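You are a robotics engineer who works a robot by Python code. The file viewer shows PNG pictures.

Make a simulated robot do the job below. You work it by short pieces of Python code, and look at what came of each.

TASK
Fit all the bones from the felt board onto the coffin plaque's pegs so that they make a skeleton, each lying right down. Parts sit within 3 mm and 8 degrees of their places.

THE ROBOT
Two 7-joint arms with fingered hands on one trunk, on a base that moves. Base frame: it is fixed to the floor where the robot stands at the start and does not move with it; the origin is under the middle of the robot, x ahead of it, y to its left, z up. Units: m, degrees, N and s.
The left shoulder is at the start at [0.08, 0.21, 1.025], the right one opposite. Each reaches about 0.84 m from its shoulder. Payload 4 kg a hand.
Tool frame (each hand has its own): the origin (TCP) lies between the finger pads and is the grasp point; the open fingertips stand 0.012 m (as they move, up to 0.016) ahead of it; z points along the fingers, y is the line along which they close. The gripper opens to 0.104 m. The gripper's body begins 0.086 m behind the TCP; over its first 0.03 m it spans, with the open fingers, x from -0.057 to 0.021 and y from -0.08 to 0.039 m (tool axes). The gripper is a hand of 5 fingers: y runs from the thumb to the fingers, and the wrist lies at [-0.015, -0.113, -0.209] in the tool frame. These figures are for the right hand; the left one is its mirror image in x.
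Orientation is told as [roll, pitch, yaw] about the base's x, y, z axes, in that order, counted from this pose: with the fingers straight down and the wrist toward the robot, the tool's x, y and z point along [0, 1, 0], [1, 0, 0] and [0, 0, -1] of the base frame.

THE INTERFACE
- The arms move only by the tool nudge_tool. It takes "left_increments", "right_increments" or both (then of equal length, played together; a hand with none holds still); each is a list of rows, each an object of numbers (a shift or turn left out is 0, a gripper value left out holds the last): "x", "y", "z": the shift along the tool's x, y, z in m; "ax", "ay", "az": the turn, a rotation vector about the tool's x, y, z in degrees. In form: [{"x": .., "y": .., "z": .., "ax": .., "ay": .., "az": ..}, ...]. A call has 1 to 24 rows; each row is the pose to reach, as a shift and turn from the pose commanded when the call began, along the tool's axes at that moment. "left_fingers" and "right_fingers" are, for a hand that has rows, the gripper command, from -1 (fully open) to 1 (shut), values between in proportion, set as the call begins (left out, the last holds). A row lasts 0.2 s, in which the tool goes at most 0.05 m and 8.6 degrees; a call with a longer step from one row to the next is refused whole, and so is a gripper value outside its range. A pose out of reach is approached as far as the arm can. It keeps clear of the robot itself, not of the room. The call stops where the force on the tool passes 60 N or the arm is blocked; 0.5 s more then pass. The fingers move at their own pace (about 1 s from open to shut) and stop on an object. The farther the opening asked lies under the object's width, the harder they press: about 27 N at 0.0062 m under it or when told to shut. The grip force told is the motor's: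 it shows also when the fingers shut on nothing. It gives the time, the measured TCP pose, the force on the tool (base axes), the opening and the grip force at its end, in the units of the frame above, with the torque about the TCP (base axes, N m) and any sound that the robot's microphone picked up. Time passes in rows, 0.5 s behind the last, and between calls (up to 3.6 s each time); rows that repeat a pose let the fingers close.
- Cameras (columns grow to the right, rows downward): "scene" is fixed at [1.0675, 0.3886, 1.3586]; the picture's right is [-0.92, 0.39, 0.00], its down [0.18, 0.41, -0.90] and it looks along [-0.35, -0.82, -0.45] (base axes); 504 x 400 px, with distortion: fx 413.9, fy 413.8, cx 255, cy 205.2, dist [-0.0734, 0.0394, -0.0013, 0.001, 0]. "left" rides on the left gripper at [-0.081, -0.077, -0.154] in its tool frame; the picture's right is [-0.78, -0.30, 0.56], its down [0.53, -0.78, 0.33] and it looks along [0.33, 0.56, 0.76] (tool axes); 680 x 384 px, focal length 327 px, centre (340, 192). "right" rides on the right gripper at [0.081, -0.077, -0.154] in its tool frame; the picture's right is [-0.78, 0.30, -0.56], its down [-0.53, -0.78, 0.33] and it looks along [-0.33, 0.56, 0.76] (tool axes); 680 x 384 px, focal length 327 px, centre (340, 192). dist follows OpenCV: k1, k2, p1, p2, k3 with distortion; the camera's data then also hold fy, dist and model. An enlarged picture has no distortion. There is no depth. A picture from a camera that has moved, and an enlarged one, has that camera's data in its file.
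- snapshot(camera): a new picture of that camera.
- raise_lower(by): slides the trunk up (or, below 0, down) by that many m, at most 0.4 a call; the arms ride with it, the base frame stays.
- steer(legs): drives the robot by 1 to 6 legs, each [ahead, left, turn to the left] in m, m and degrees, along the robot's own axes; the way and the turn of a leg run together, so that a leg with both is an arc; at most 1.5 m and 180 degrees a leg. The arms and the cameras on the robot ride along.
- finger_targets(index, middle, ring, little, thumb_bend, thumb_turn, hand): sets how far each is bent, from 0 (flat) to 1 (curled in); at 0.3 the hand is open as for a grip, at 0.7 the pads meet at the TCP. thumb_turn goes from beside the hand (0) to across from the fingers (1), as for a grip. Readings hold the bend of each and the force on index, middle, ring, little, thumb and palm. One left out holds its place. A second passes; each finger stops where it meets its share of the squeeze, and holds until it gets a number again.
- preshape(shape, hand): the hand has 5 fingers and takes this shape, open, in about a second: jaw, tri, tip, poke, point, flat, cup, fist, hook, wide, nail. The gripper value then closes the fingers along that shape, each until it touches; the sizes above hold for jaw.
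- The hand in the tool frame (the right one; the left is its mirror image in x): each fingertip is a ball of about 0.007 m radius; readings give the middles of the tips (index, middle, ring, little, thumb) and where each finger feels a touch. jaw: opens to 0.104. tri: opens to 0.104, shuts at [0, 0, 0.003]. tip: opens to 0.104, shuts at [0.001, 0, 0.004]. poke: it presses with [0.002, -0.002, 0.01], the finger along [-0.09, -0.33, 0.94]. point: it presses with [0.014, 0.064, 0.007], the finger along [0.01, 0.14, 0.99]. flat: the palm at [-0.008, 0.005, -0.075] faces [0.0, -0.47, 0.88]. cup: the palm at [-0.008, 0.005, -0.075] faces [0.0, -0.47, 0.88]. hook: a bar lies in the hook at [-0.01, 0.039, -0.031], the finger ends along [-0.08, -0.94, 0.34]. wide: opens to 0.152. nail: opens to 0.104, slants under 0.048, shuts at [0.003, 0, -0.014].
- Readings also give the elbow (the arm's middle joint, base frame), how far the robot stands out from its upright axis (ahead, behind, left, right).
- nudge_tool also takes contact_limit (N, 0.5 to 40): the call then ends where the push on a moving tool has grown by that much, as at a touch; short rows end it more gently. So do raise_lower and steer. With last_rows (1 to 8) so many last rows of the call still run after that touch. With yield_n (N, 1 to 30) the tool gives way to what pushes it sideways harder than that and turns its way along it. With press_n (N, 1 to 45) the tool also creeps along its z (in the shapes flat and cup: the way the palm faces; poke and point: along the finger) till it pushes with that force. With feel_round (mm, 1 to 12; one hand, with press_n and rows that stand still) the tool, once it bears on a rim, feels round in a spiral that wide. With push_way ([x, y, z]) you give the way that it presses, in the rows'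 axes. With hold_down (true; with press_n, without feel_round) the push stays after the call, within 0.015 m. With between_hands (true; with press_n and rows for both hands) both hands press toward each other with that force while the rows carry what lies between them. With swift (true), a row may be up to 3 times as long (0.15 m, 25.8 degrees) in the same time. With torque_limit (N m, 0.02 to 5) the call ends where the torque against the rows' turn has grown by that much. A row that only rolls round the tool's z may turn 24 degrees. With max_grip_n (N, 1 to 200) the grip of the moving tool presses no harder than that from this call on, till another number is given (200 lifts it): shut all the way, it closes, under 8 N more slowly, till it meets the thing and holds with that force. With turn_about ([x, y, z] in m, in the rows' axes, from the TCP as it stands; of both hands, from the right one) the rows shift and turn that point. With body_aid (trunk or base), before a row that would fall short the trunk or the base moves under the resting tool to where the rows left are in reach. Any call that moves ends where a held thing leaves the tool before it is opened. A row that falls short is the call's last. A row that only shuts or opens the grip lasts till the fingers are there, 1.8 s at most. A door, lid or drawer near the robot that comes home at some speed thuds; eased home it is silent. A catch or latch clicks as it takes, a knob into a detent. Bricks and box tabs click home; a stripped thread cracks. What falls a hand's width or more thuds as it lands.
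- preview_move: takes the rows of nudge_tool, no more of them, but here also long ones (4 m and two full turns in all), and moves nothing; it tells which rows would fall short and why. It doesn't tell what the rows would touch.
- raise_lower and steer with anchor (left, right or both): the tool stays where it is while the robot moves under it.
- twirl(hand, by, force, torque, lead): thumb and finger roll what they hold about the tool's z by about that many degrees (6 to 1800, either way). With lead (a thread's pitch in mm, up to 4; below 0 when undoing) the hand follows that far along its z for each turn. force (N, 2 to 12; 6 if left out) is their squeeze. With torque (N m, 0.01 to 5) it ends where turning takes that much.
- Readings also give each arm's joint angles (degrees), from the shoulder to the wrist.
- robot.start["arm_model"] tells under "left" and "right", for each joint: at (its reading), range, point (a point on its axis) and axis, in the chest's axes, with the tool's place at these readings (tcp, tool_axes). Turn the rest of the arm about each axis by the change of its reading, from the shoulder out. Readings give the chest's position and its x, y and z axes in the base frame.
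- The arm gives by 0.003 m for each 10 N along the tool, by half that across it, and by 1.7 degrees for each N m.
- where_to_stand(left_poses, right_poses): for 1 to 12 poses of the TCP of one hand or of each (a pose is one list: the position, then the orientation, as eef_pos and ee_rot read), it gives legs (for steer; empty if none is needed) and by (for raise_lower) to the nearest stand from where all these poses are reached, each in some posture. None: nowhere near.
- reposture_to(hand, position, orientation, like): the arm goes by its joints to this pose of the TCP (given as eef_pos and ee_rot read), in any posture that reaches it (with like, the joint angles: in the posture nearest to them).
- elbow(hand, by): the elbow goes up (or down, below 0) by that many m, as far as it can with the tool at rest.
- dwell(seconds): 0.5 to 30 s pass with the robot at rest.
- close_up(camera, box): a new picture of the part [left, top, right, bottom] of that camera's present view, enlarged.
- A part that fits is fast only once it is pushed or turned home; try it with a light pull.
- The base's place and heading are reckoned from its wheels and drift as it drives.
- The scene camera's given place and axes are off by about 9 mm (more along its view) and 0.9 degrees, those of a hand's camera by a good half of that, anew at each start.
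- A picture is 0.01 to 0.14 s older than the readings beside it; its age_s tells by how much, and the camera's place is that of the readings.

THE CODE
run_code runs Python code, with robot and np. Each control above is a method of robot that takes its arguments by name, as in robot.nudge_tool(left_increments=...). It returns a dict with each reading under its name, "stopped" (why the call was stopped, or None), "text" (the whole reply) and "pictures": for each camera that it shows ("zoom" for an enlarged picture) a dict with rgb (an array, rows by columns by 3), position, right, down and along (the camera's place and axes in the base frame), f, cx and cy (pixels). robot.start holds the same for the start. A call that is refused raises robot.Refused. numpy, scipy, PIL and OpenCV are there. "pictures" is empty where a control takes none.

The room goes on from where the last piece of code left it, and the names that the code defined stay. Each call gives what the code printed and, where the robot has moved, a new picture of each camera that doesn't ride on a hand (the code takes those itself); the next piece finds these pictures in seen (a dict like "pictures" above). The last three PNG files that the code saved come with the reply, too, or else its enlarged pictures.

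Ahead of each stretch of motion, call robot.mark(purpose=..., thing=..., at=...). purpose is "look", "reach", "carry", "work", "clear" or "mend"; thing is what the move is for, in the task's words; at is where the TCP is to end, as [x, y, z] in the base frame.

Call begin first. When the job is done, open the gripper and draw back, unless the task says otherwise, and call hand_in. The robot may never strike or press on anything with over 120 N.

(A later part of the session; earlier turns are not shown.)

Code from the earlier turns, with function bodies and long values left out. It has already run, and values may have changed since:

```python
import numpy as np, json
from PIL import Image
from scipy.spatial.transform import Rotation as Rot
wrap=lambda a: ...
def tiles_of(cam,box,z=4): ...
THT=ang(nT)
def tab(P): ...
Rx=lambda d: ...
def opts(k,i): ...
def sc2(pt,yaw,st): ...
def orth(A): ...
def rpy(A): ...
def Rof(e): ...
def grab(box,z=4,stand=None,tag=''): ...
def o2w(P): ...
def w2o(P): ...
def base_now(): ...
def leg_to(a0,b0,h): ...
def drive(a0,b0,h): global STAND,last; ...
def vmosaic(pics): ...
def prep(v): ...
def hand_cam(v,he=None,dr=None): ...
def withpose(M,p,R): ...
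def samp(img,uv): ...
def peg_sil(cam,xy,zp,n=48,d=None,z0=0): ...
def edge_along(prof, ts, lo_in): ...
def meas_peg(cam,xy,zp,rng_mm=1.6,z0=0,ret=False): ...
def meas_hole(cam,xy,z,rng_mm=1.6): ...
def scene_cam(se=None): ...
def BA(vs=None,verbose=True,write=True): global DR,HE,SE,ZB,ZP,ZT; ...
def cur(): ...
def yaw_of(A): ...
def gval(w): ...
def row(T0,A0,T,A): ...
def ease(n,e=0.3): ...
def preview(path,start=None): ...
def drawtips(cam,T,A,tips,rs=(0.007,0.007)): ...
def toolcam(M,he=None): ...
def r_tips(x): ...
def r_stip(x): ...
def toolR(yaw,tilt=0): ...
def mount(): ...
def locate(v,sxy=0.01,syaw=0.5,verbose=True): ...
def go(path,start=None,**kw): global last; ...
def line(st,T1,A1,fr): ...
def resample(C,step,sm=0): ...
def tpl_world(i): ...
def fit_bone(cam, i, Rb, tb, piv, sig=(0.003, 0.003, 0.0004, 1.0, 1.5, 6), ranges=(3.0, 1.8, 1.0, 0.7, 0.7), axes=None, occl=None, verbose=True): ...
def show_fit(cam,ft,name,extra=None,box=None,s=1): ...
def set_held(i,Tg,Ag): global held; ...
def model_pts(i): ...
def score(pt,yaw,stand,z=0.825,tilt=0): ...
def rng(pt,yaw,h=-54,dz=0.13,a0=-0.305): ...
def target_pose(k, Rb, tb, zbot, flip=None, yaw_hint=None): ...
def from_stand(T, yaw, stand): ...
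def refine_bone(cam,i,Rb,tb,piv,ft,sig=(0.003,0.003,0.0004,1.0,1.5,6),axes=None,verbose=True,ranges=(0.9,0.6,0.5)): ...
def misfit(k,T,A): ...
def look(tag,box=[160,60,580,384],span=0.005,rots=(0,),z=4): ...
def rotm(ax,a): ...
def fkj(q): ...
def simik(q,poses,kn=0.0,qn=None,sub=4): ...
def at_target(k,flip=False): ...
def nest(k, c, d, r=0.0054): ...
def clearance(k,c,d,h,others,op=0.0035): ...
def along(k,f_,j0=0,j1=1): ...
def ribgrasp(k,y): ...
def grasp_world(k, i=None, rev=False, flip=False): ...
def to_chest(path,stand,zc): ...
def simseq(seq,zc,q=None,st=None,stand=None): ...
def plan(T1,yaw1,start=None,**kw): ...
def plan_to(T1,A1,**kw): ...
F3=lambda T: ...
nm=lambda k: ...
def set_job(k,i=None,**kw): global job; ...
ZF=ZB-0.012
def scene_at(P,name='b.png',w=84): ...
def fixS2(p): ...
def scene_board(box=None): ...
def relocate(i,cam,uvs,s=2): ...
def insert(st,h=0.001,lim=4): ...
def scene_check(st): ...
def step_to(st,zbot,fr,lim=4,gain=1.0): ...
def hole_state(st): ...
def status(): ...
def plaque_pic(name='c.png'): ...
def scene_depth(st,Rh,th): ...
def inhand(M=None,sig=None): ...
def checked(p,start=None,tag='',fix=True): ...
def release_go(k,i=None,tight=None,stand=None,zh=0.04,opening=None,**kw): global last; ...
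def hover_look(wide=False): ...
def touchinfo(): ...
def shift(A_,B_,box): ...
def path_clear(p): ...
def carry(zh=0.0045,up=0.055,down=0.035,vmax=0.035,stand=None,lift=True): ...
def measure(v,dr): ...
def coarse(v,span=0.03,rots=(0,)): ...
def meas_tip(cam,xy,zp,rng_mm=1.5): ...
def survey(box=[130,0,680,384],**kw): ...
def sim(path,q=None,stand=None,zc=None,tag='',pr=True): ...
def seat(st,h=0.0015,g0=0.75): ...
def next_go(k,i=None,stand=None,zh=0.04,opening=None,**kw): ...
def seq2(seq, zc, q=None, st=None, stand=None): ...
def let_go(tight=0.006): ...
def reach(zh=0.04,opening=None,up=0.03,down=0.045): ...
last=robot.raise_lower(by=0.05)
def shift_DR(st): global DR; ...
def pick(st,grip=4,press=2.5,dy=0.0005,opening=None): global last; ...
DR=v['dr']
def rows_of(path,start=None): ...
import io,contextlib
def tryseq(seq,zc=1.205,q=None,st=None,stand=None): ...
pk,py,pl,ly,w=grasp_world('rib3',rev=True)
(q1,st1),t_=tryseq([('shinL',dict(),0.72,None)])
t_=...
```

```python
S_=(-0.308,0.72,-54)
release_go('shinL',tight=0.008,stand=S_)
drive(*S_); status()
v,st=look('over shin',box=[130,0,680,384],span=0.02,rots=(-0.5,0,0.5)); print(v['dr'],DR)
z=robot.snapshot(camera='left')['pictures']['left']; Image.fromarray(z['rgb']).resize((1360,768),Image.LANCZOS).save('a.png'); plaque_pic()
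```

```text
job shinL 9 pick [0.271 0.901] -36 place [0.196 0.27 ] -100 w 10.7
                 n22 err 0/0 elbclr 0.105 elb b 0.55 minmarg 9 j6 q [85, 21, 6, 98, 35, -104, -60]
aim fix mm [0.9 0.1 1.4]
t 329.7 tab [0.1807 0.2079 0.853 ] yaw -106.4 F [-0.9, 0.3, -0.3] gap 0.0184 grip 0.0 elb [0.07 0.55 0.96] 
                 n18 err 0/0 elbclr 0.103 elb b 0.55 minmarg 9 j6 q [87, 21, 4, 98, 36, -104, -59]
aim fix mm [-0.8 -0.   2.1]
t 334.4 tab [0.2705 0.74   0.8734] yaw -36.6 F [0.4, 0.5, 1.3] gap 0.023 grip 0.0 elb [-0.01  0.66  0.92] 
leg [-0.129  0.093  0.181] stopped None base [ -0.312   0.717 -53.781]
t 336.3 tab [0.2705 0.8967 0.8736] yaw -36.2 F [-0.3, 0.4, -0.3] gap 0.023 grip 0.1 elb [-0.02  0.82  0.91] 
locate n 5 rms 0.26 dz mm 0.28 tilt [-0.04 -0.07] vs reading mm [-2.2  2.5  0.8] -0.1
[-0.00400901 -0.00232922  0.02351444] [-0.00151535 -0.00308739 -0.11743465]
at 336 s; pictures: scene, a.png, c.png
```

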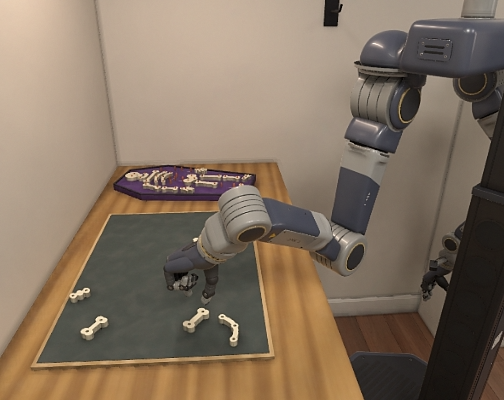

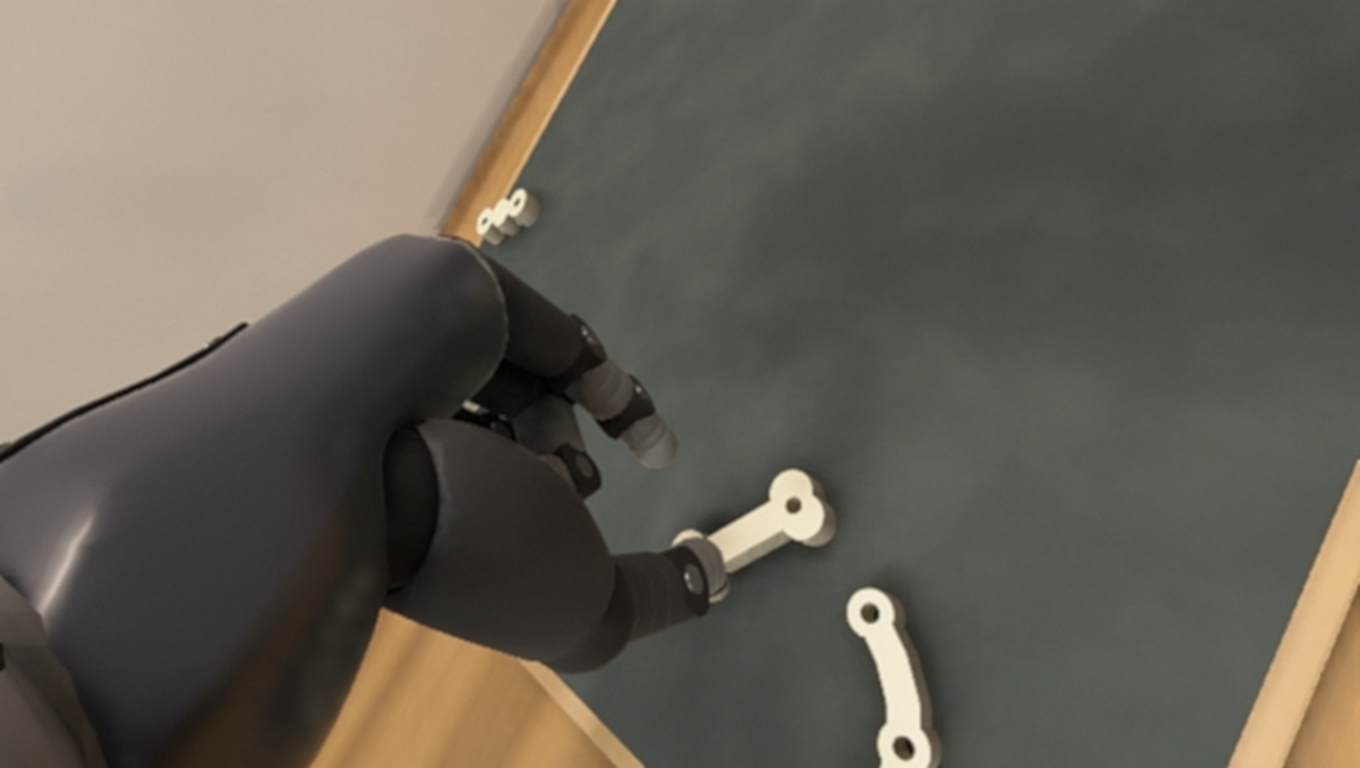

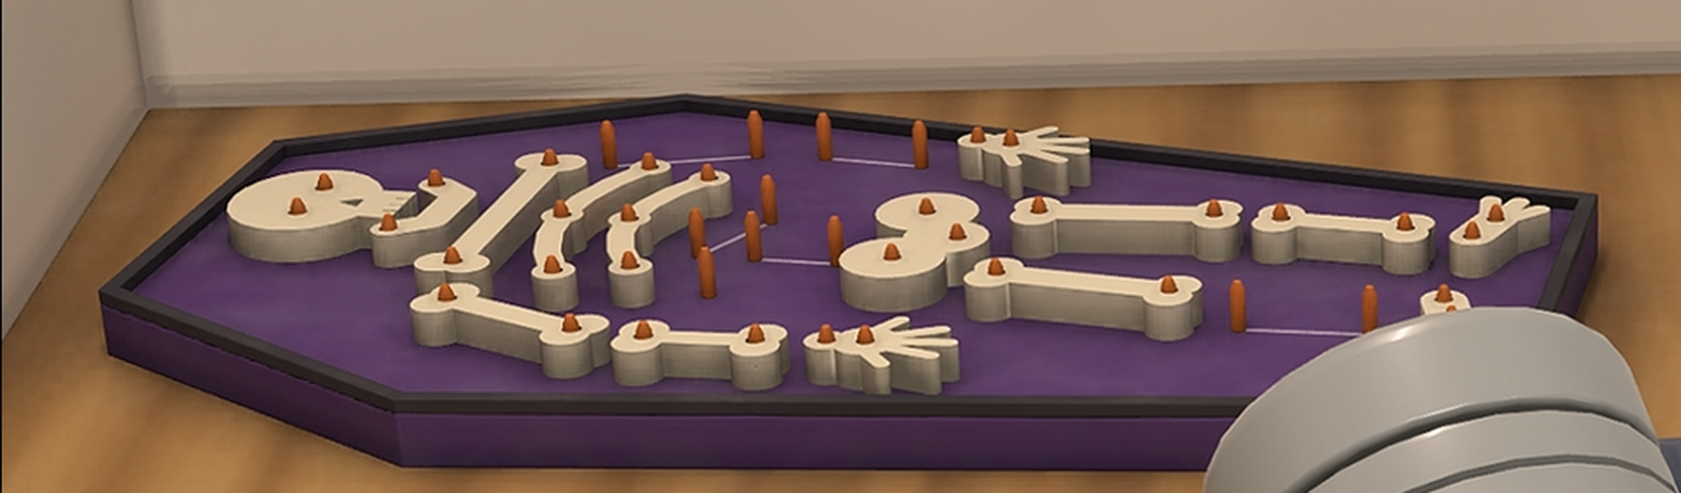

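```python
DR=v['dr']; job['box']=[275,180,425,305]
v,st=hover_look()
tc,f=pick(st); carry(); touchinfo(); v,st=survey(span=0.007,rots=(-0.5,0,0.5)); scene_check(st); print(v['dr'],DR)
```

```text
refit 9 n 290 good 285 [83 81 26 95] rms 0.058 d mm [-0.34  0.45 -0.  ] deg [-0.02 -0.02  0.05] off [-0.04 -0.08]
to go (tool mm) [ 4.4 -0.4 52. ]
t 337.3 tab [0.2704 0.9016 0.8211] yaw -36.2 F [-0.6, -0.1, 1.6] gap 0.0234 grip 0.0 elb [-0.03  0.81  0.91] 
  forces [0.0, 0.1, 0.0, 0.1, 1.5, 0.0] touch ['left_touch: [-, -, -, -, [-0.004, -0.0236, 0.0114]]'] tips [-0.0001, 0.0192, 0.0039] [-0.0002, -0.0199, 0.0026]
t 338.8 tab [0.2705 0.9016 0.8215] yaw -36.2 F [-0.3, 0.2, 3.5] gap 0.0 grip 4.1 elb [-0.03  0.81  0.91] 
  forces [5.9, 0.1, 0.0, 0.0, 6.7, 0.1] touch ['left_touch: [[-0.002, 0.0049, 0.0053], -, -, -, [-0.0002, -0.0073, 0.0042]]'] tips [-0.0023, 0.0094, 0.0053] [-0.0006, -0.0116, 0.0037]
refit 9 n 194 good 191 [58 60 24 49] rms 0.075 d mm [-0.15 -0.81  0.23] deg [0.01 0.1  1.76] off [-0.06 -0.08]
clear over pegs 26.0
                 n25 err 0/0 elbclr 0.106 elb b 0.64 minmarg 13 j6 q [14, 53, -27, 47, 47, -67, -44]
aim fix mm [-2.4  0.5  2. ]
t 345.2 tab [0.1958 0.2692 0.853 ] yaw -99.0 F [-0.7, -0.8, 0.5] gap 0.0013 grip 3.6 elb [0.08 0.64 1.01] 
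  forces [6.3, 0.0, 0.1, 0.0, 6.4, 0.0] touch ['left_touch: [[-0.0009, 0.0038, 0.0047], -, -, -, [-0.0015, -0.0072, 0.004]]'] tips [-0.0006, 0.0095, 0.0045] [-0.0006, -0.0116, 0.0037]
locate n 6 rms 0.3 dz mm 0.81 tilt [-0.01 -0.01] vs reading mm [-0.2 -0.   0.7] 0.01
refit 9 n 157 good 146 [56 22 25 43] rms 0.095 d mm [-0.83 -2.38  0.2 ] deg [-0.54 -0.25  3.96] off [-0.2  0. ]
scene depth mm 2.87 q 2.03
hole-peg mm (a,b) [[-0.5, 1.11], [-0.15, 3.4]] above tips [5.  5.2]
[-0.00386966 -0.00284178  0.07919495] [-0.00400901 -0.00232922  0.02351444]
at 345 s; pictures: scene, d.png, a.png, b.png
```

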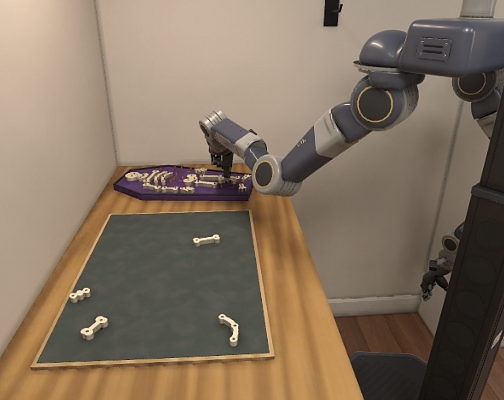

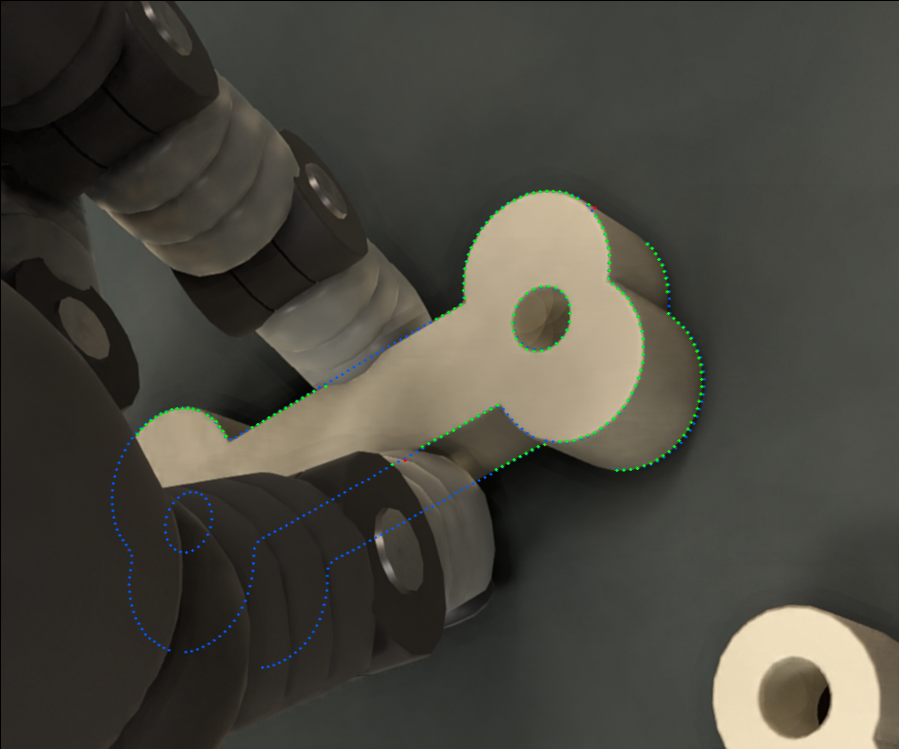

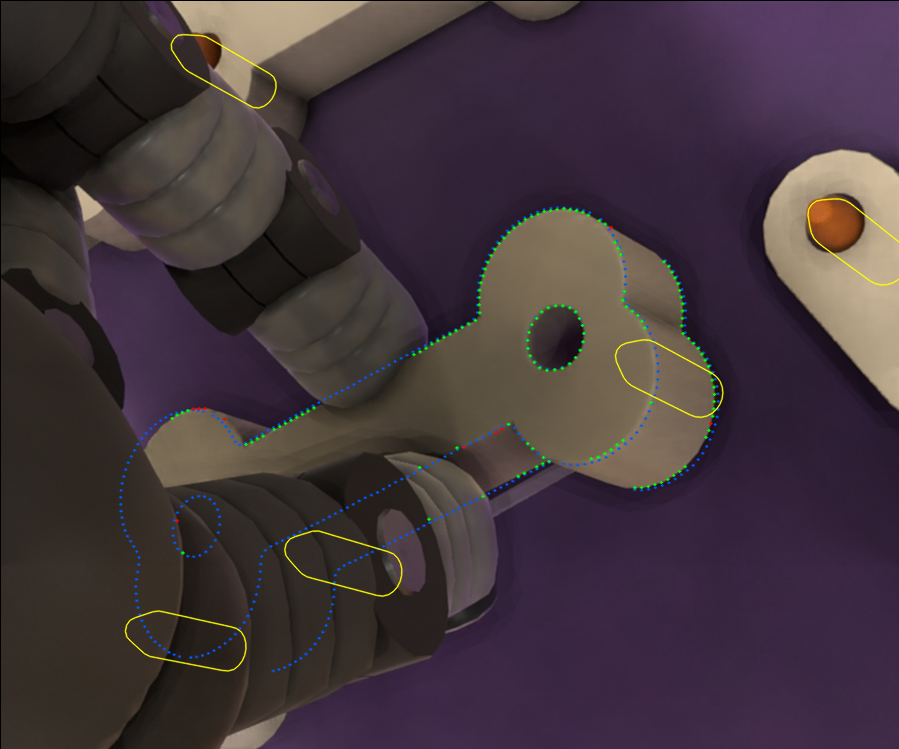

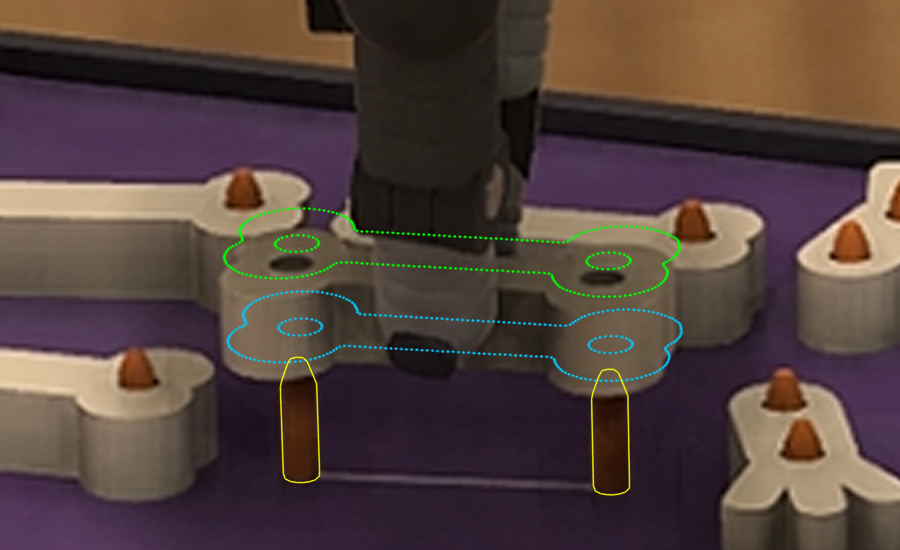

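```python
DR=v['dr']
def reanchor(st,n=2):
    M=vmosaic(tiles_of('left',held['box'],6))
    for _ in range(n):
        l,q,rd=scene_depth(st,held['R'],held['t']); print('depth',round(l*1000,2),round(q,2))
        held['R0'],held['t0']=held['R'].copy(),held['t']+rd*l; tc,f=inhand(M)
    misfit(job['k'],*st); show_fit(tc,f,'a.png'); scene_check(st)
reanchor(st)
print(Rot.from_matrix(held['R']@(toolR(job['py']).T@np.block([[tpl_world(9)[0],np.zeros((2,1))],[np.zeros((1,2)),np.ones((1,1))]])).T).as_rotvec(degrees=True),held['t'])
```

```text
depth 2.87 2.04
refit 9 n 179 good 168 [69 26 25 48] rms 0.08 d mm [-0.41 -0.02  0.11] deg [ 0.2  -0.49  0.08] off [-0.03 -0.06]
depth 0.21 2.65
refit 9 n 180 good 173 [69 29 26 49] rms 0.086 d mm [0.   0.02 0.05] deg [-0.04  0.07 -0.04] off [-0.01 -0.07]
hole-peg mm (a,b) [[0.36, -0.65], [0.72, 1.67]] above tips [1.6 2.1]
[-0.39284807 -0.67730474  3.9962212 ] [ 0.00044327 -0.00131681  0.00394725]
at 345 s; pictures: a.png, b.png
```

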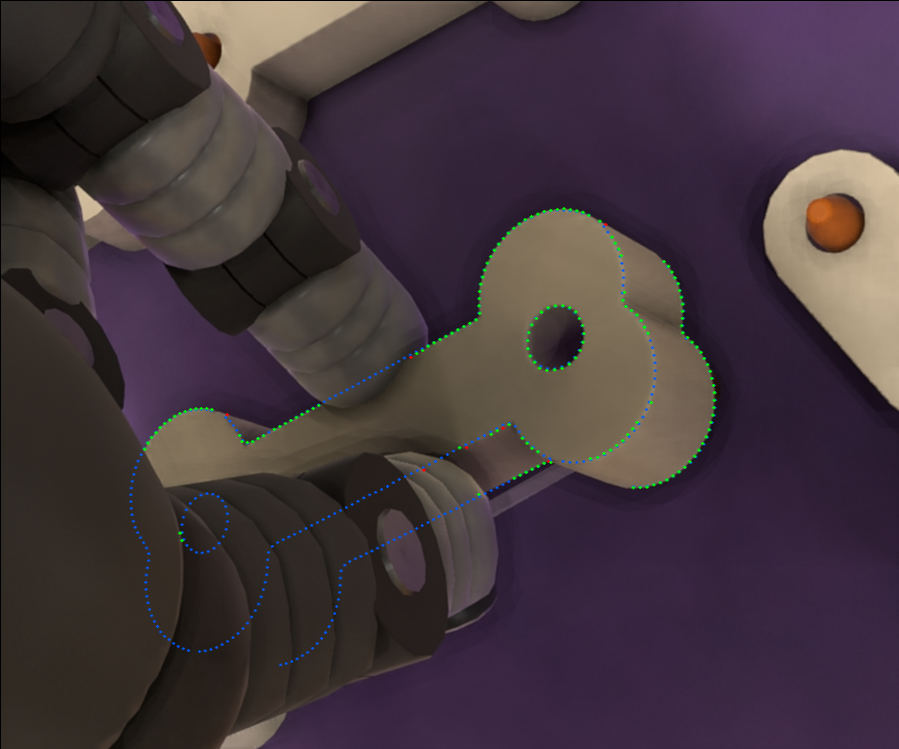

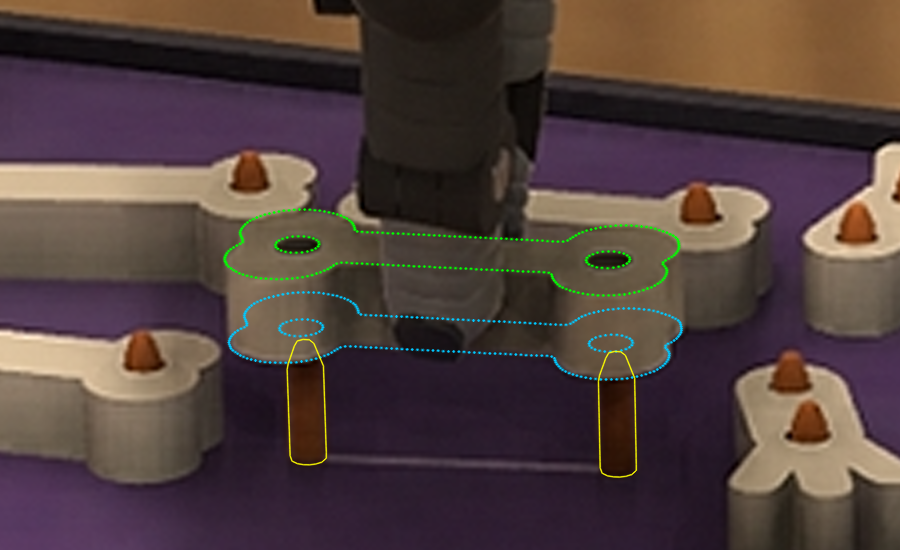

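```python
v,st=seat(st,h=0.0015); scene_check(st)
```

```text
t 346.1 tab [0.1957 0.2683 0.8494] yaw -96.8 F [-0.1, -0.6, -0.7] gap 0.0013 grip 4.0 elb [0.08 0.64 1.  ] 
locate n 3 rms 0.31 dz mm 1.22 tilt [-0.03  0.01] vs reading mm [-0.8 -0.1  2. ] -0.18
refit 9 n 172 good 167 [72 28 25 42] rms 0.083 d mm [ 0.02 -0.01  0.1 ] deg [-0.41  0.03 -0.01] off [ 0.01 -0.07]
scene depth mm -0.05 q 2.28
hole-peg mm (a,b) [[0.05, -1.04], [0.09, -0.18]] above tips [-0.5 -0.6]
err mm [-0.   -0.49 -0.77] deg [-0.2   0.19  1.12]
t 347.5 tab [0.1952 0.268  0.8374] yaw -95.7 F [0.8, 0.6, 0.0] gap 0.0016 grip 4.4 elb [0.08 0.65 0.99] 
locate n 5 rms 0.16 dz mm 0.37 tilt [-0.01  0.01] vs reading mm [-0.3  0.9  0.9] -0.14
refit 9 n 145 good 140 [73 27 27 13] rms 0.074 d mm [ 0.09  0.07 -0.05] deg [-0.48  0.22  0.01] off [ 0.01 -0.14]
scene depth mm 0.15 q 2.84
hole-peg mm (a,b) [[-0.18, 0.09], [-0.28, 0.14]] above tips [-13.4 -13.6]
err mm [-0.35  0.21  1.88] deg [0.04 0.07 0.02]
at 348 s; pictures: scene, a.png, b.png
```

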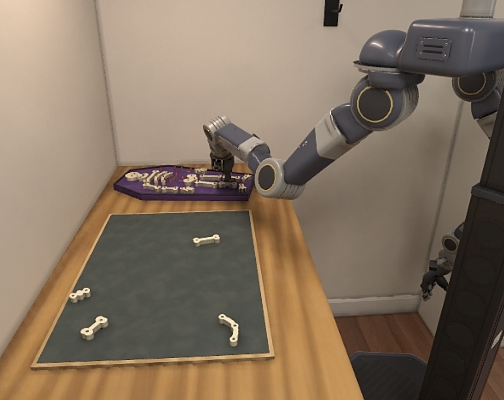

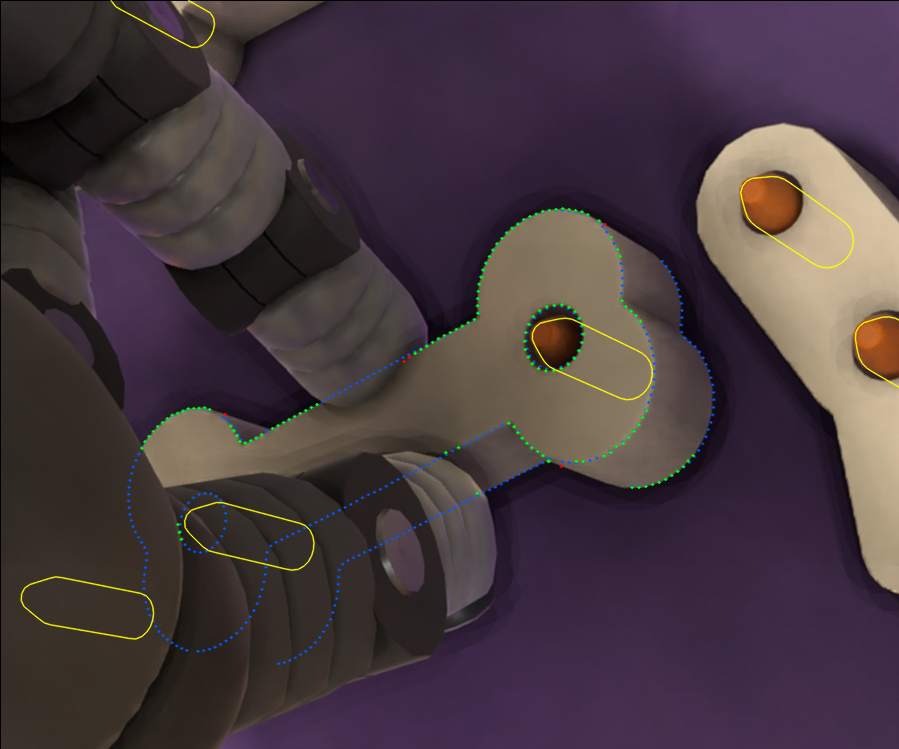

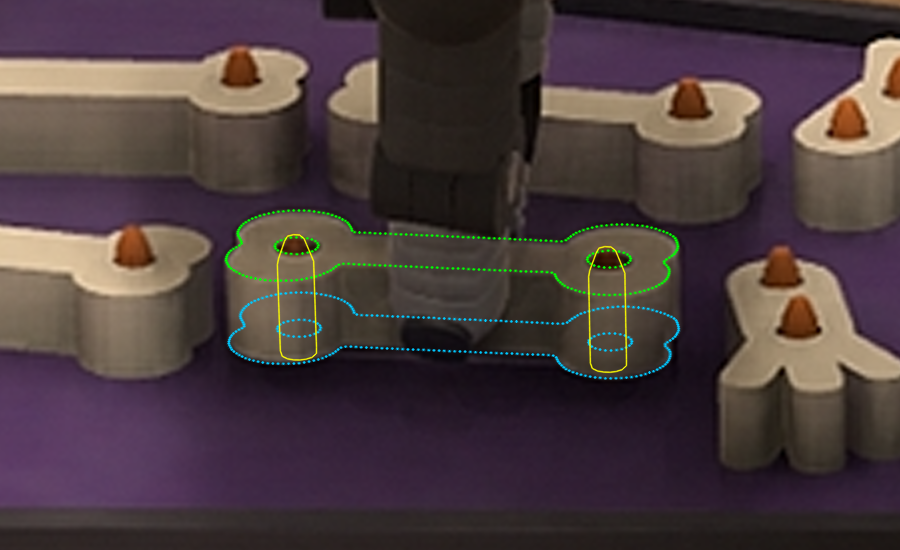

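```python
print(robot.start['text'][:1500])
ims=[robot.start['pictures'][c]['rgb'] for c in robot.start['pictures'] if c!='scene']
zr=robot.snapshot(camera='right')['pictures']['right']; ims.append(zr['rgb'])
print([c for c in robot.start['pictures']],[i.shape for i in ims])
Image.fromarray(np.vstack(ims)).save('a.png')
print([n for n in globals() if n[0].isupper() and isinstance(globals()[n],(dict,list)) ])
```

```text
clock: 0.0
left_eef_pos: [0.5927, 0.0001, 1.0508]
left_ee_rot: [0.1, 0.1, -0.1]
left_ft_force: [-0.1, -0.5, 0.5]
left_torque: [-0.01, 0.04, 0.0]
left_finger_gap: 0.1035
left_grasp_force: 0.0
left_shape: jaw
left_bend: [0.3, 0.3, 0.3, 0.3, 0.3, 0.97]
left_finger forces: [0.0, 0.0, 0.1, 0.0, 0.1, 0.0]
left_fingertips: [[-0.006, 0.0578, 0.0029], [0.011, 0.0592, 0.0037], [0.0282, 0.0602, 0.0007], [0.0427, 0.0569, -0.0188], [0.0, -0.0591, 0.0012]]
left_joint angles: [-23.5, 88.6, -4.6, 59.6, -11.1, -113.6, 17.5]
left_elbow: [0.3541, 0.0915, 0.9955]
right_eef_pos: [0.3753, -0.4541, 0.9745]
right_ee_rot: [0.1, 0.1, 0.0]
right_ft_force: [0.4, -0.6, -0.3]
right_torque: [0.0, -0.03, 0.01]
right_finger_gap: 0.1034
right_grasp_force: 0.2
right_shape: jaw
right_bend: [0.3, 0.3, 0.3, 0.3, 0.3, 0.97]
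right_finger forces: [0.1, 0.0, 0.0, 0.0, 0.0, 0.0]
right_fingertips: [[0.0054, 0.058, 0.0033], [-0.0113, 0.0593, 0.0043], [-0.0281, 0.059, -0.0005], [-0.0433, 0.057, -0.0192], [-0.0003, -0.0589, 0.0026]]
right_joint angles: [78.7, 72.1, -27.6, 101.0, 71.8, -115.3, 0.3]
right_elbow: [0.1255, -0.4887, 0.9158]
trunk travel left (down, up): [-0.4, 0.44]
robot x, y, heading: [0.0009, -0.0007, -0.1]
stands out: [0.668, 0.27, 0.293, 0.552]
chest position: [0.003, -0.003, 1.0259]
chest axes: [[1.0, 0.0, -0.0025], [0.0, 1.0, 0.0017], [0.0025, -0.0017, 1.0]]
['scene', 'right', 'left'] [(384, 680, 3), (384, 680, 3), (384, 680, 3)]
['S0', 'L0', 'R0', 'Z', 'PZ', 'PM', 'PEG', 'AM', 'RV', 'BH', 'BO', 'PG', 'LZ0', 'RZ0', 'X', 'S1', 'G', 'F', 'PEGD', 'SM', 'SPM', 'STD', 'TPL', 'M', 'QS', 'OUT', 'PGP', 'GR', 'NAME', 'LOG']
at 348 s; pictures: a.png
```

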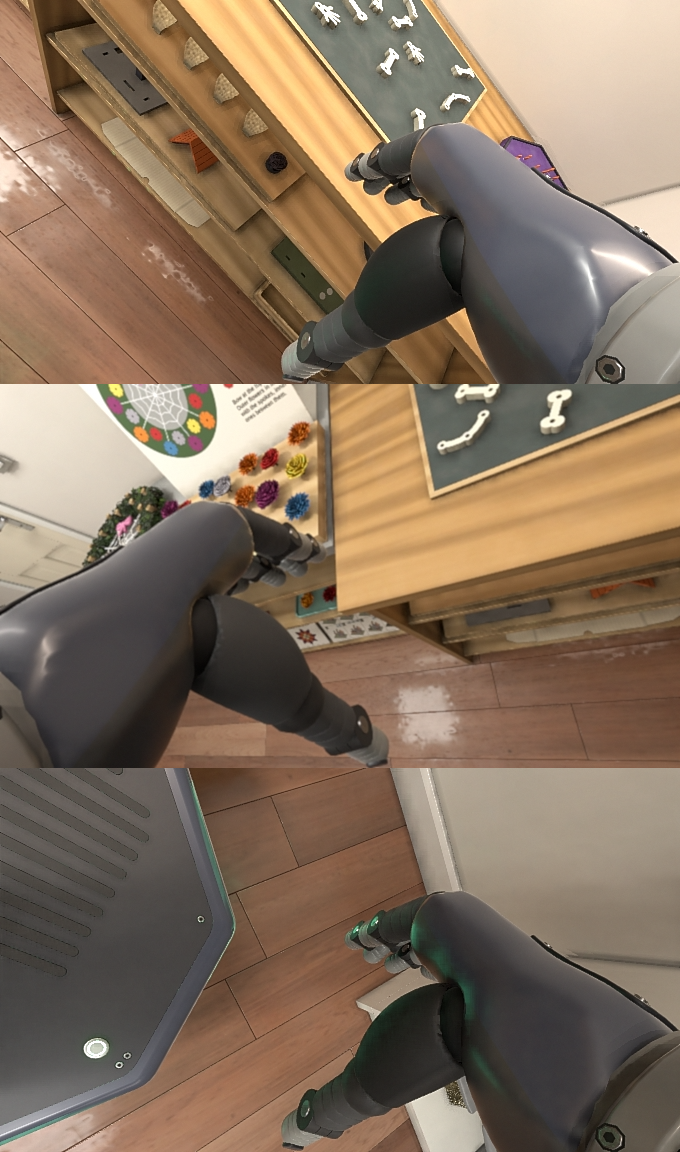

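```python
S_=(-0.32,0.93,-54)
let_go(0.008); set_job('rib3')
T1,y1=from_stand(np.r_[job['pk'],ZF+0.05],job['py'],S_); print(tab(T1),wrap(y1-THT))
p=checked(plan(T1,y1,up=0.04,down=0.02))
robot.mark(purpose='reach',thing=nm('rib3'),at=F3(np.r_[job['pk'],ZF+0.012])); go(p,left_fingers=gval(job['w']+0.014))
if last['stopped']: raise RuntimeError('stopped')
drive(*S_); status()
v,st=look('over rib',box=[130,0,680,384],span=0.02,rots=(-0.5,0,0.5)); print(v['dr'],DR)
z=robot.snapshot(camera='left')['pictures']['left']; Image.fromarray(z['rgb']).resize((1360,768),Image.LANCZOS).save('a.png'); plaque_pic(); print(last['left_joint angles'])
```

```text
t 349.7 tab [0.1964 0.2697 0.8504] yaw -95.7 F [-0.1, 0.0, -0.1] gap 0.0183 grip 0.0 elb [0.08 0.64 1.  ] 
job rib3 4 pick [0.208 0.913] -136 place [0.391 0.211] 13 w 8.7
[0.21428921 0.70425701] -135.9223842583844
                 n15 err 0/0 elbclr 0.135 elb b 0.64 minmarg 0 j6 q [88, 43, -57, 81, 75, -114, -98]
aim fix mm [ 1.   1.1 -0.6]
t 353.7 tab [0.2149 0.7038 0.8589] yaw -135.7 F [0.3, 0.1, 0.0] gap 0.0217 grip 0.2 elb [0.05 0.91 0.98] 
leg [-0.175  0.12  -0.415] stopped None base [ -0.313   0.921 -54.085]
t 355.8 tab [0.2124 0.9049 0.8595] yaw -136.3 F [1.3, 0.4, -0.1] gap 0.0217 grip 0.1 elb [0.05 1.11 0.98] 
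locate n 2 rms 0.16 dz mm 0.2 tilt [-0.  0.] vs reading mm [-0.5  5.4  0.6] -0.06
[-0.0030233   0.00252599  0.05509482] [-0.00386966 -0.00284178  0.07919495]
[90.5, 43.2, -59.8, 82.1, 76.8, -113.7, -97.4]
at 356 s; pictures: scene, a.png, c.png
```

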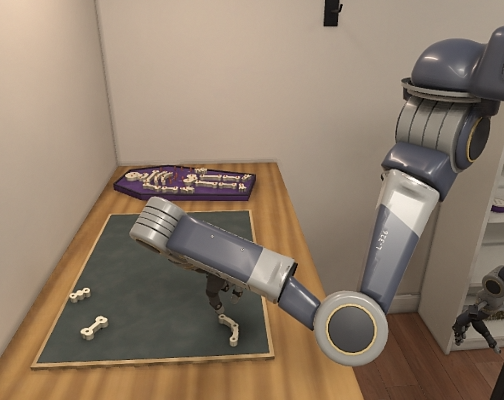

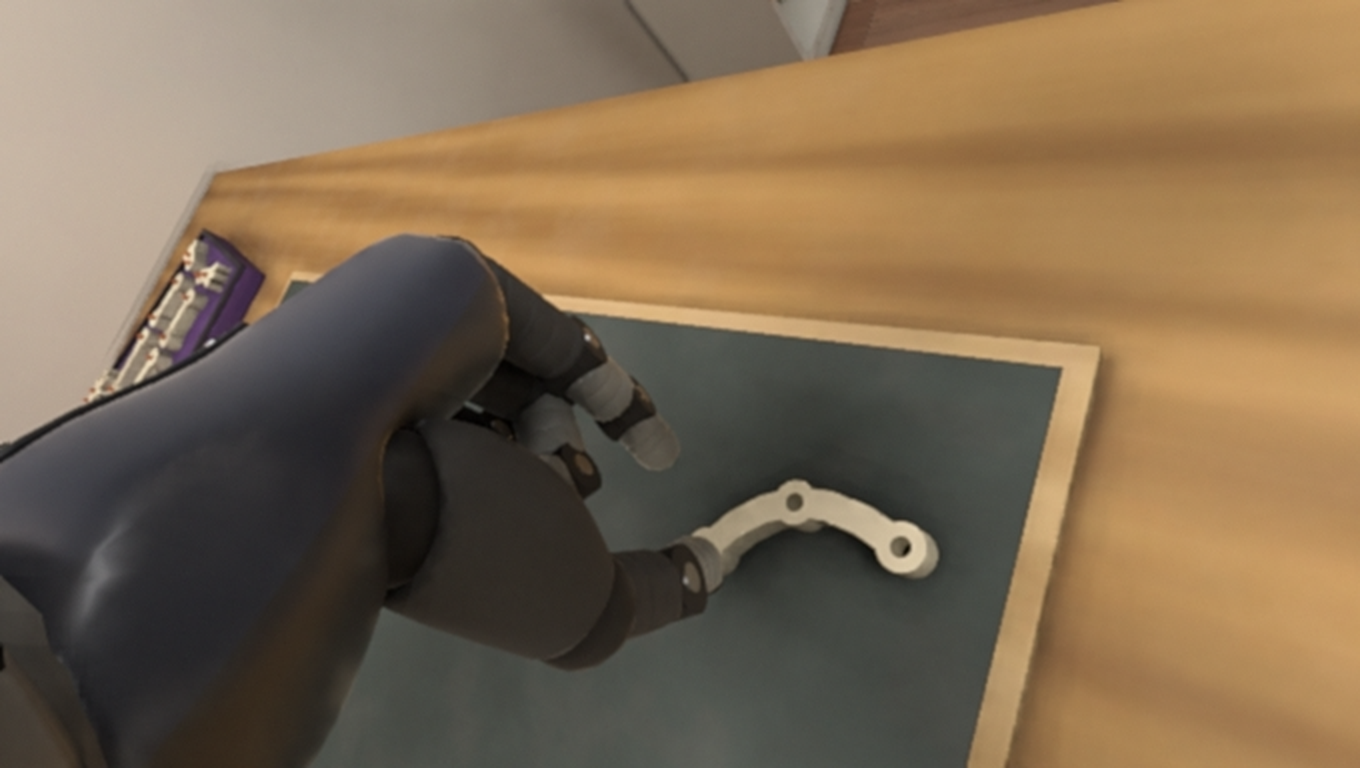

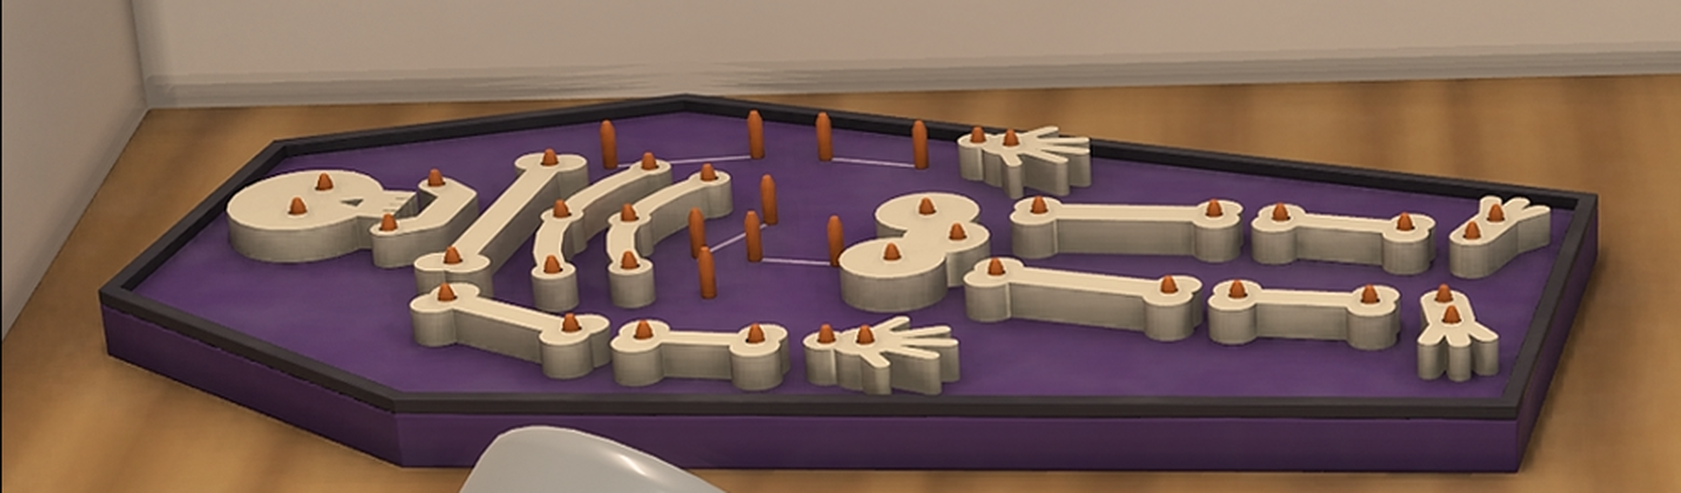

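```python
DR=v['dr']; job['box']=[280,185,480,310]
v,st=hover_look()
tc,f=pick(st); print(last['left_joint angles'])
```

```text
refit 4 n 339 good 331 [121  76  49  85] rms 0.071 d mm [ 0.74 -0.09 -0.05] deg [ 0.01  0.01 -0.1 ] off [ 0.02 -0.1 ]
to go (tool mm) [-3.7 -1.4 37.9]
t 357.1 tab [0.2092 0.9123 0.8223] yaw -136.3 F [0.5, 0.0, -0.7] gap 0.0217 grip 0.0 elb [0.04 1.12 0.97] 
t 357.8 tab [0.2087 0.9117 0.8223] yaw -136.3 F [0.0, 0.2, 3.4] gap 0.0223 grip 0.0 elb [0.04 1.12 0.97] 
  forces [0.0, 0.0, 0.0, 0.0, 3.2, 0.0] touch ['left_touch: [-, -, -, -, [-0.0027, -0.0232, 0.0109]]'] tips [-0.0005, 0.0191, 0.0039] [-0.0001, -0.0195, 0.0025]
t 359.3 tab [0.2091 0.9116 0.822 ] yaw -136.3 F [0.9, 0.4, 2.5] gap 0.0032 grip 3.9 elb [0.04 1.12 0.97] 
  forces [4.9, 0.0, 0.0, 0.1, 6.8, 0.1] touch ['left_touch: [[-0.001, 0.0036, 0.0044], -, -, -, [-0.0018, -0.0084, 0.0063]]'] tips [-0.0014, 0.0093, 0.0037] [-0.0004, -0.0108, 0.0029]
refit 4 n 264 good 257 [105  53  49  50] rms 0.071 d mm [-0.01 -0.01  0.21] deg [ 0.7   0.1  -2.01] off [ 0.02 -0.11]
[93.4, 42.0, -66.0, 78.9, 75.6, -108.5, -102.1]
at 359 s; pictures: scene, d.png
```

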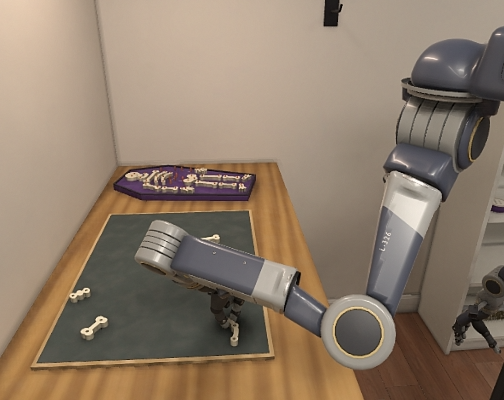

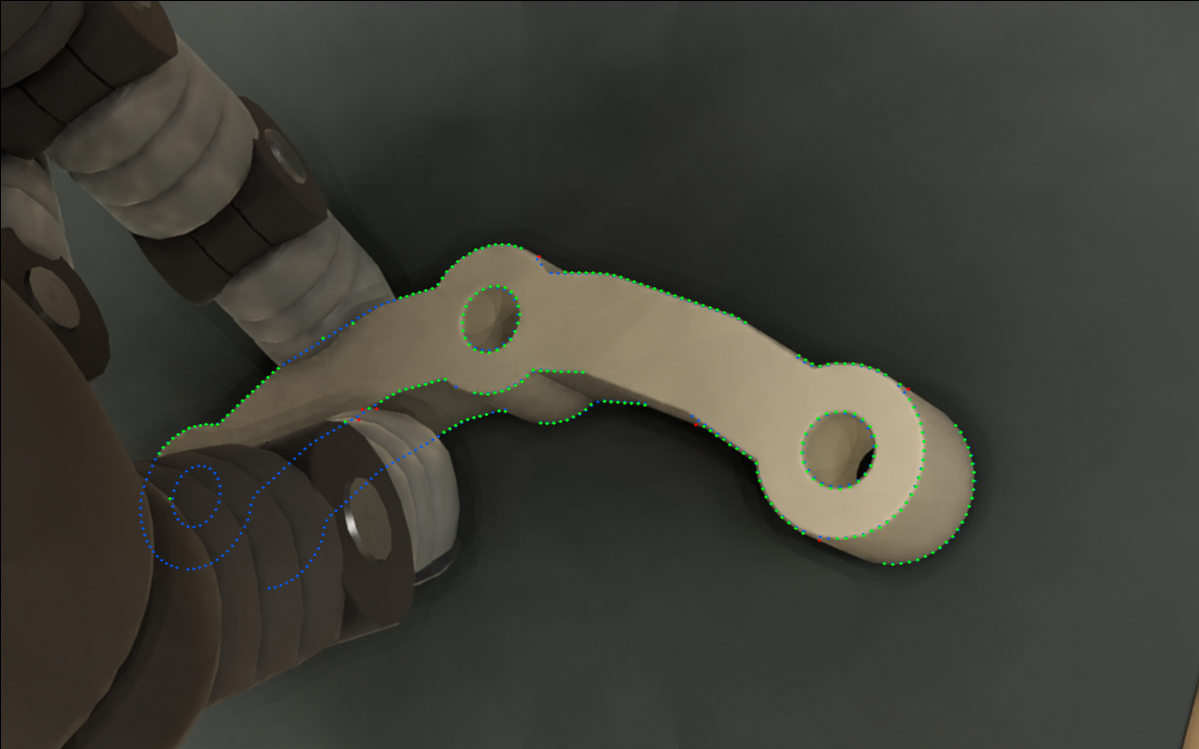

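```python
S_=(-0.308,0.555,-54)
carry(stand=S_,vmax=0.03); touchinfo()
tc,f=inhand(); show_fit(tc,f,'d.png')
```

```text
n23 err 0/0 elbclr 0.152 elb b 0.83 minmarg 5 j6 q [16, 67, -45, 31, 4, -80, 76]
aim fix mm [ 0.7 -1.   0.8]
t 364.9 tab [0.3877 0.5796 0.8818] yaw 13.9 F [-0.2, 0.2, 0.2] gap 0.0035 grip 3.8 elb [0.12 0.83 1.07] 
  forces [4.4, 0.0, 0.0, 0.0, 4.5, 0.0] touch ['left_touch: [[-0.0011, 0.0042, 0.0045], -, -, -, [0.0, -0.0051, 0.0029]]'] tips [-0.0014, 0.0093, 0.0037] [-0.0004, -0.0108, 0.0029]
refit 4 n 266 good 260 [111  55  48  46] rms 0.065 d mm [ 0.2  -0.08  0.26] deg [ 1.78  1.02 -0.66] off [-0.01 -0.1 ]
at 365 s; pictures: scene, d.png
```

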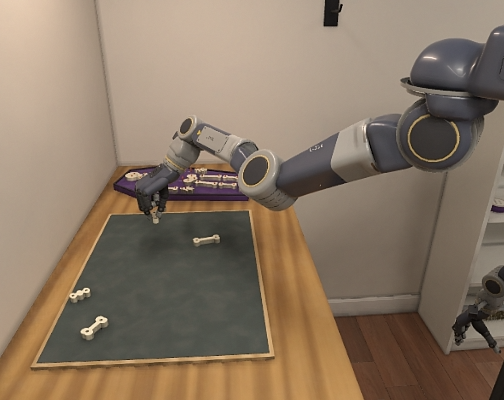

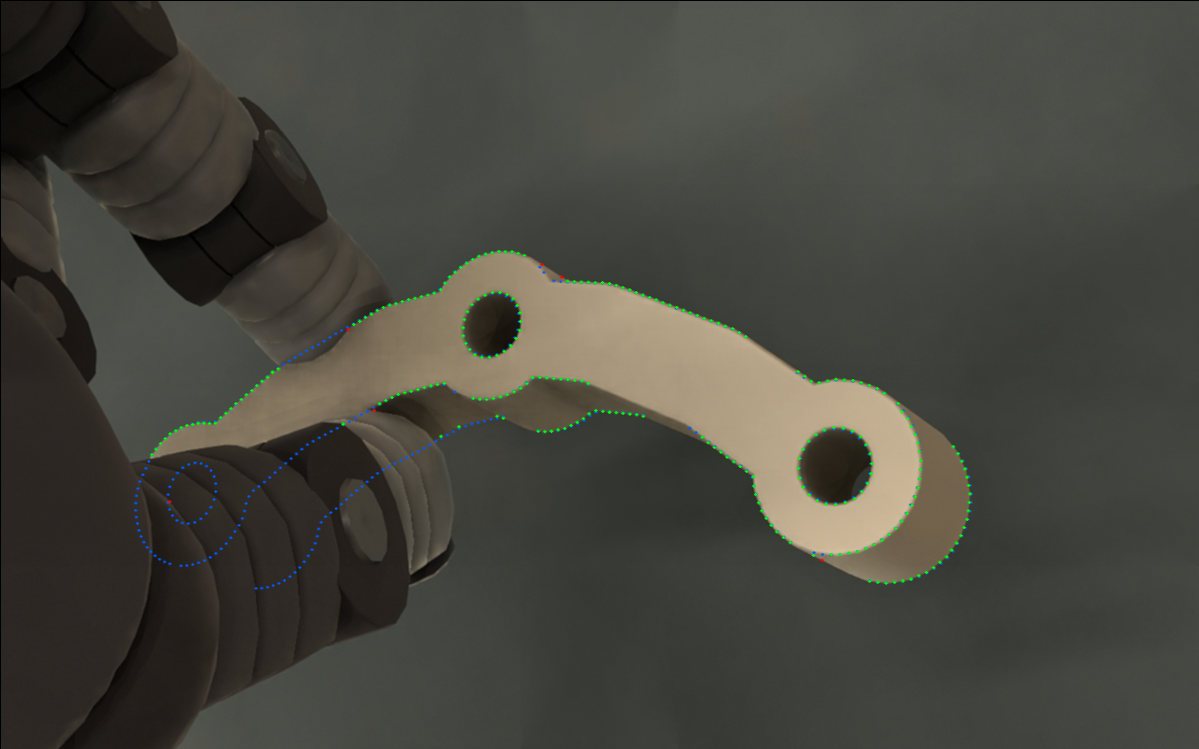

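```python
drive(*S_); status(); touchinfo()
v,st=survey(span=0.02,rots=(-1,-0.5,0,0.5,1)); scene_check(st); print(v['dr'],DR)
```

```text
leg [ 0.304 -0.213  0.109] stopped None base [ -0.302   0.556 -54.009]
t 367.9 tab [0.3996 0.2177 0.8825] yaw 14.3 F [0.3, 0.4, -0.6] gap 0.0044 grip 4.0 elb [0.13 0.47 1.07] 
  forces [5.2, 0.1, 0.1, 0.0, 5.2, 0.0] touch ['left_touch: [[-0.0008, 0.0044, 0.0042], -, -, -, [-0.0004, -0.0047, 0.003]]'] tips [-0.0015, 0.0079, 0.0034] [-0.0004, -0.0108, 0.0029]
locate n 23 rms 0.87 dz mm 0.55 tilt [ 0.01 -0.1 ] vs reading mm [ 3.6 -1.1  1.4] 0.33
refit 4 n 200 good 193 [71 46 48 28] rms 0.077 d mm [ 0.18 -0.33  0.17] deg [ 0.52  0.76 -0.25] off [-0.  -0.1]
scene depth mm 0.22 q 1.97
hole-peg mm (a,b) [[10.56, 7.19], [11.69, 6.83], [12.43, 6.54]] above tips [35.6 35.1 34.9]
[-0.00810631 -0.00503891  0.55943587] [-0.0030233   0.00252599  0.05509482]
at 368 s; pictures: scene, a.png, b.png
```

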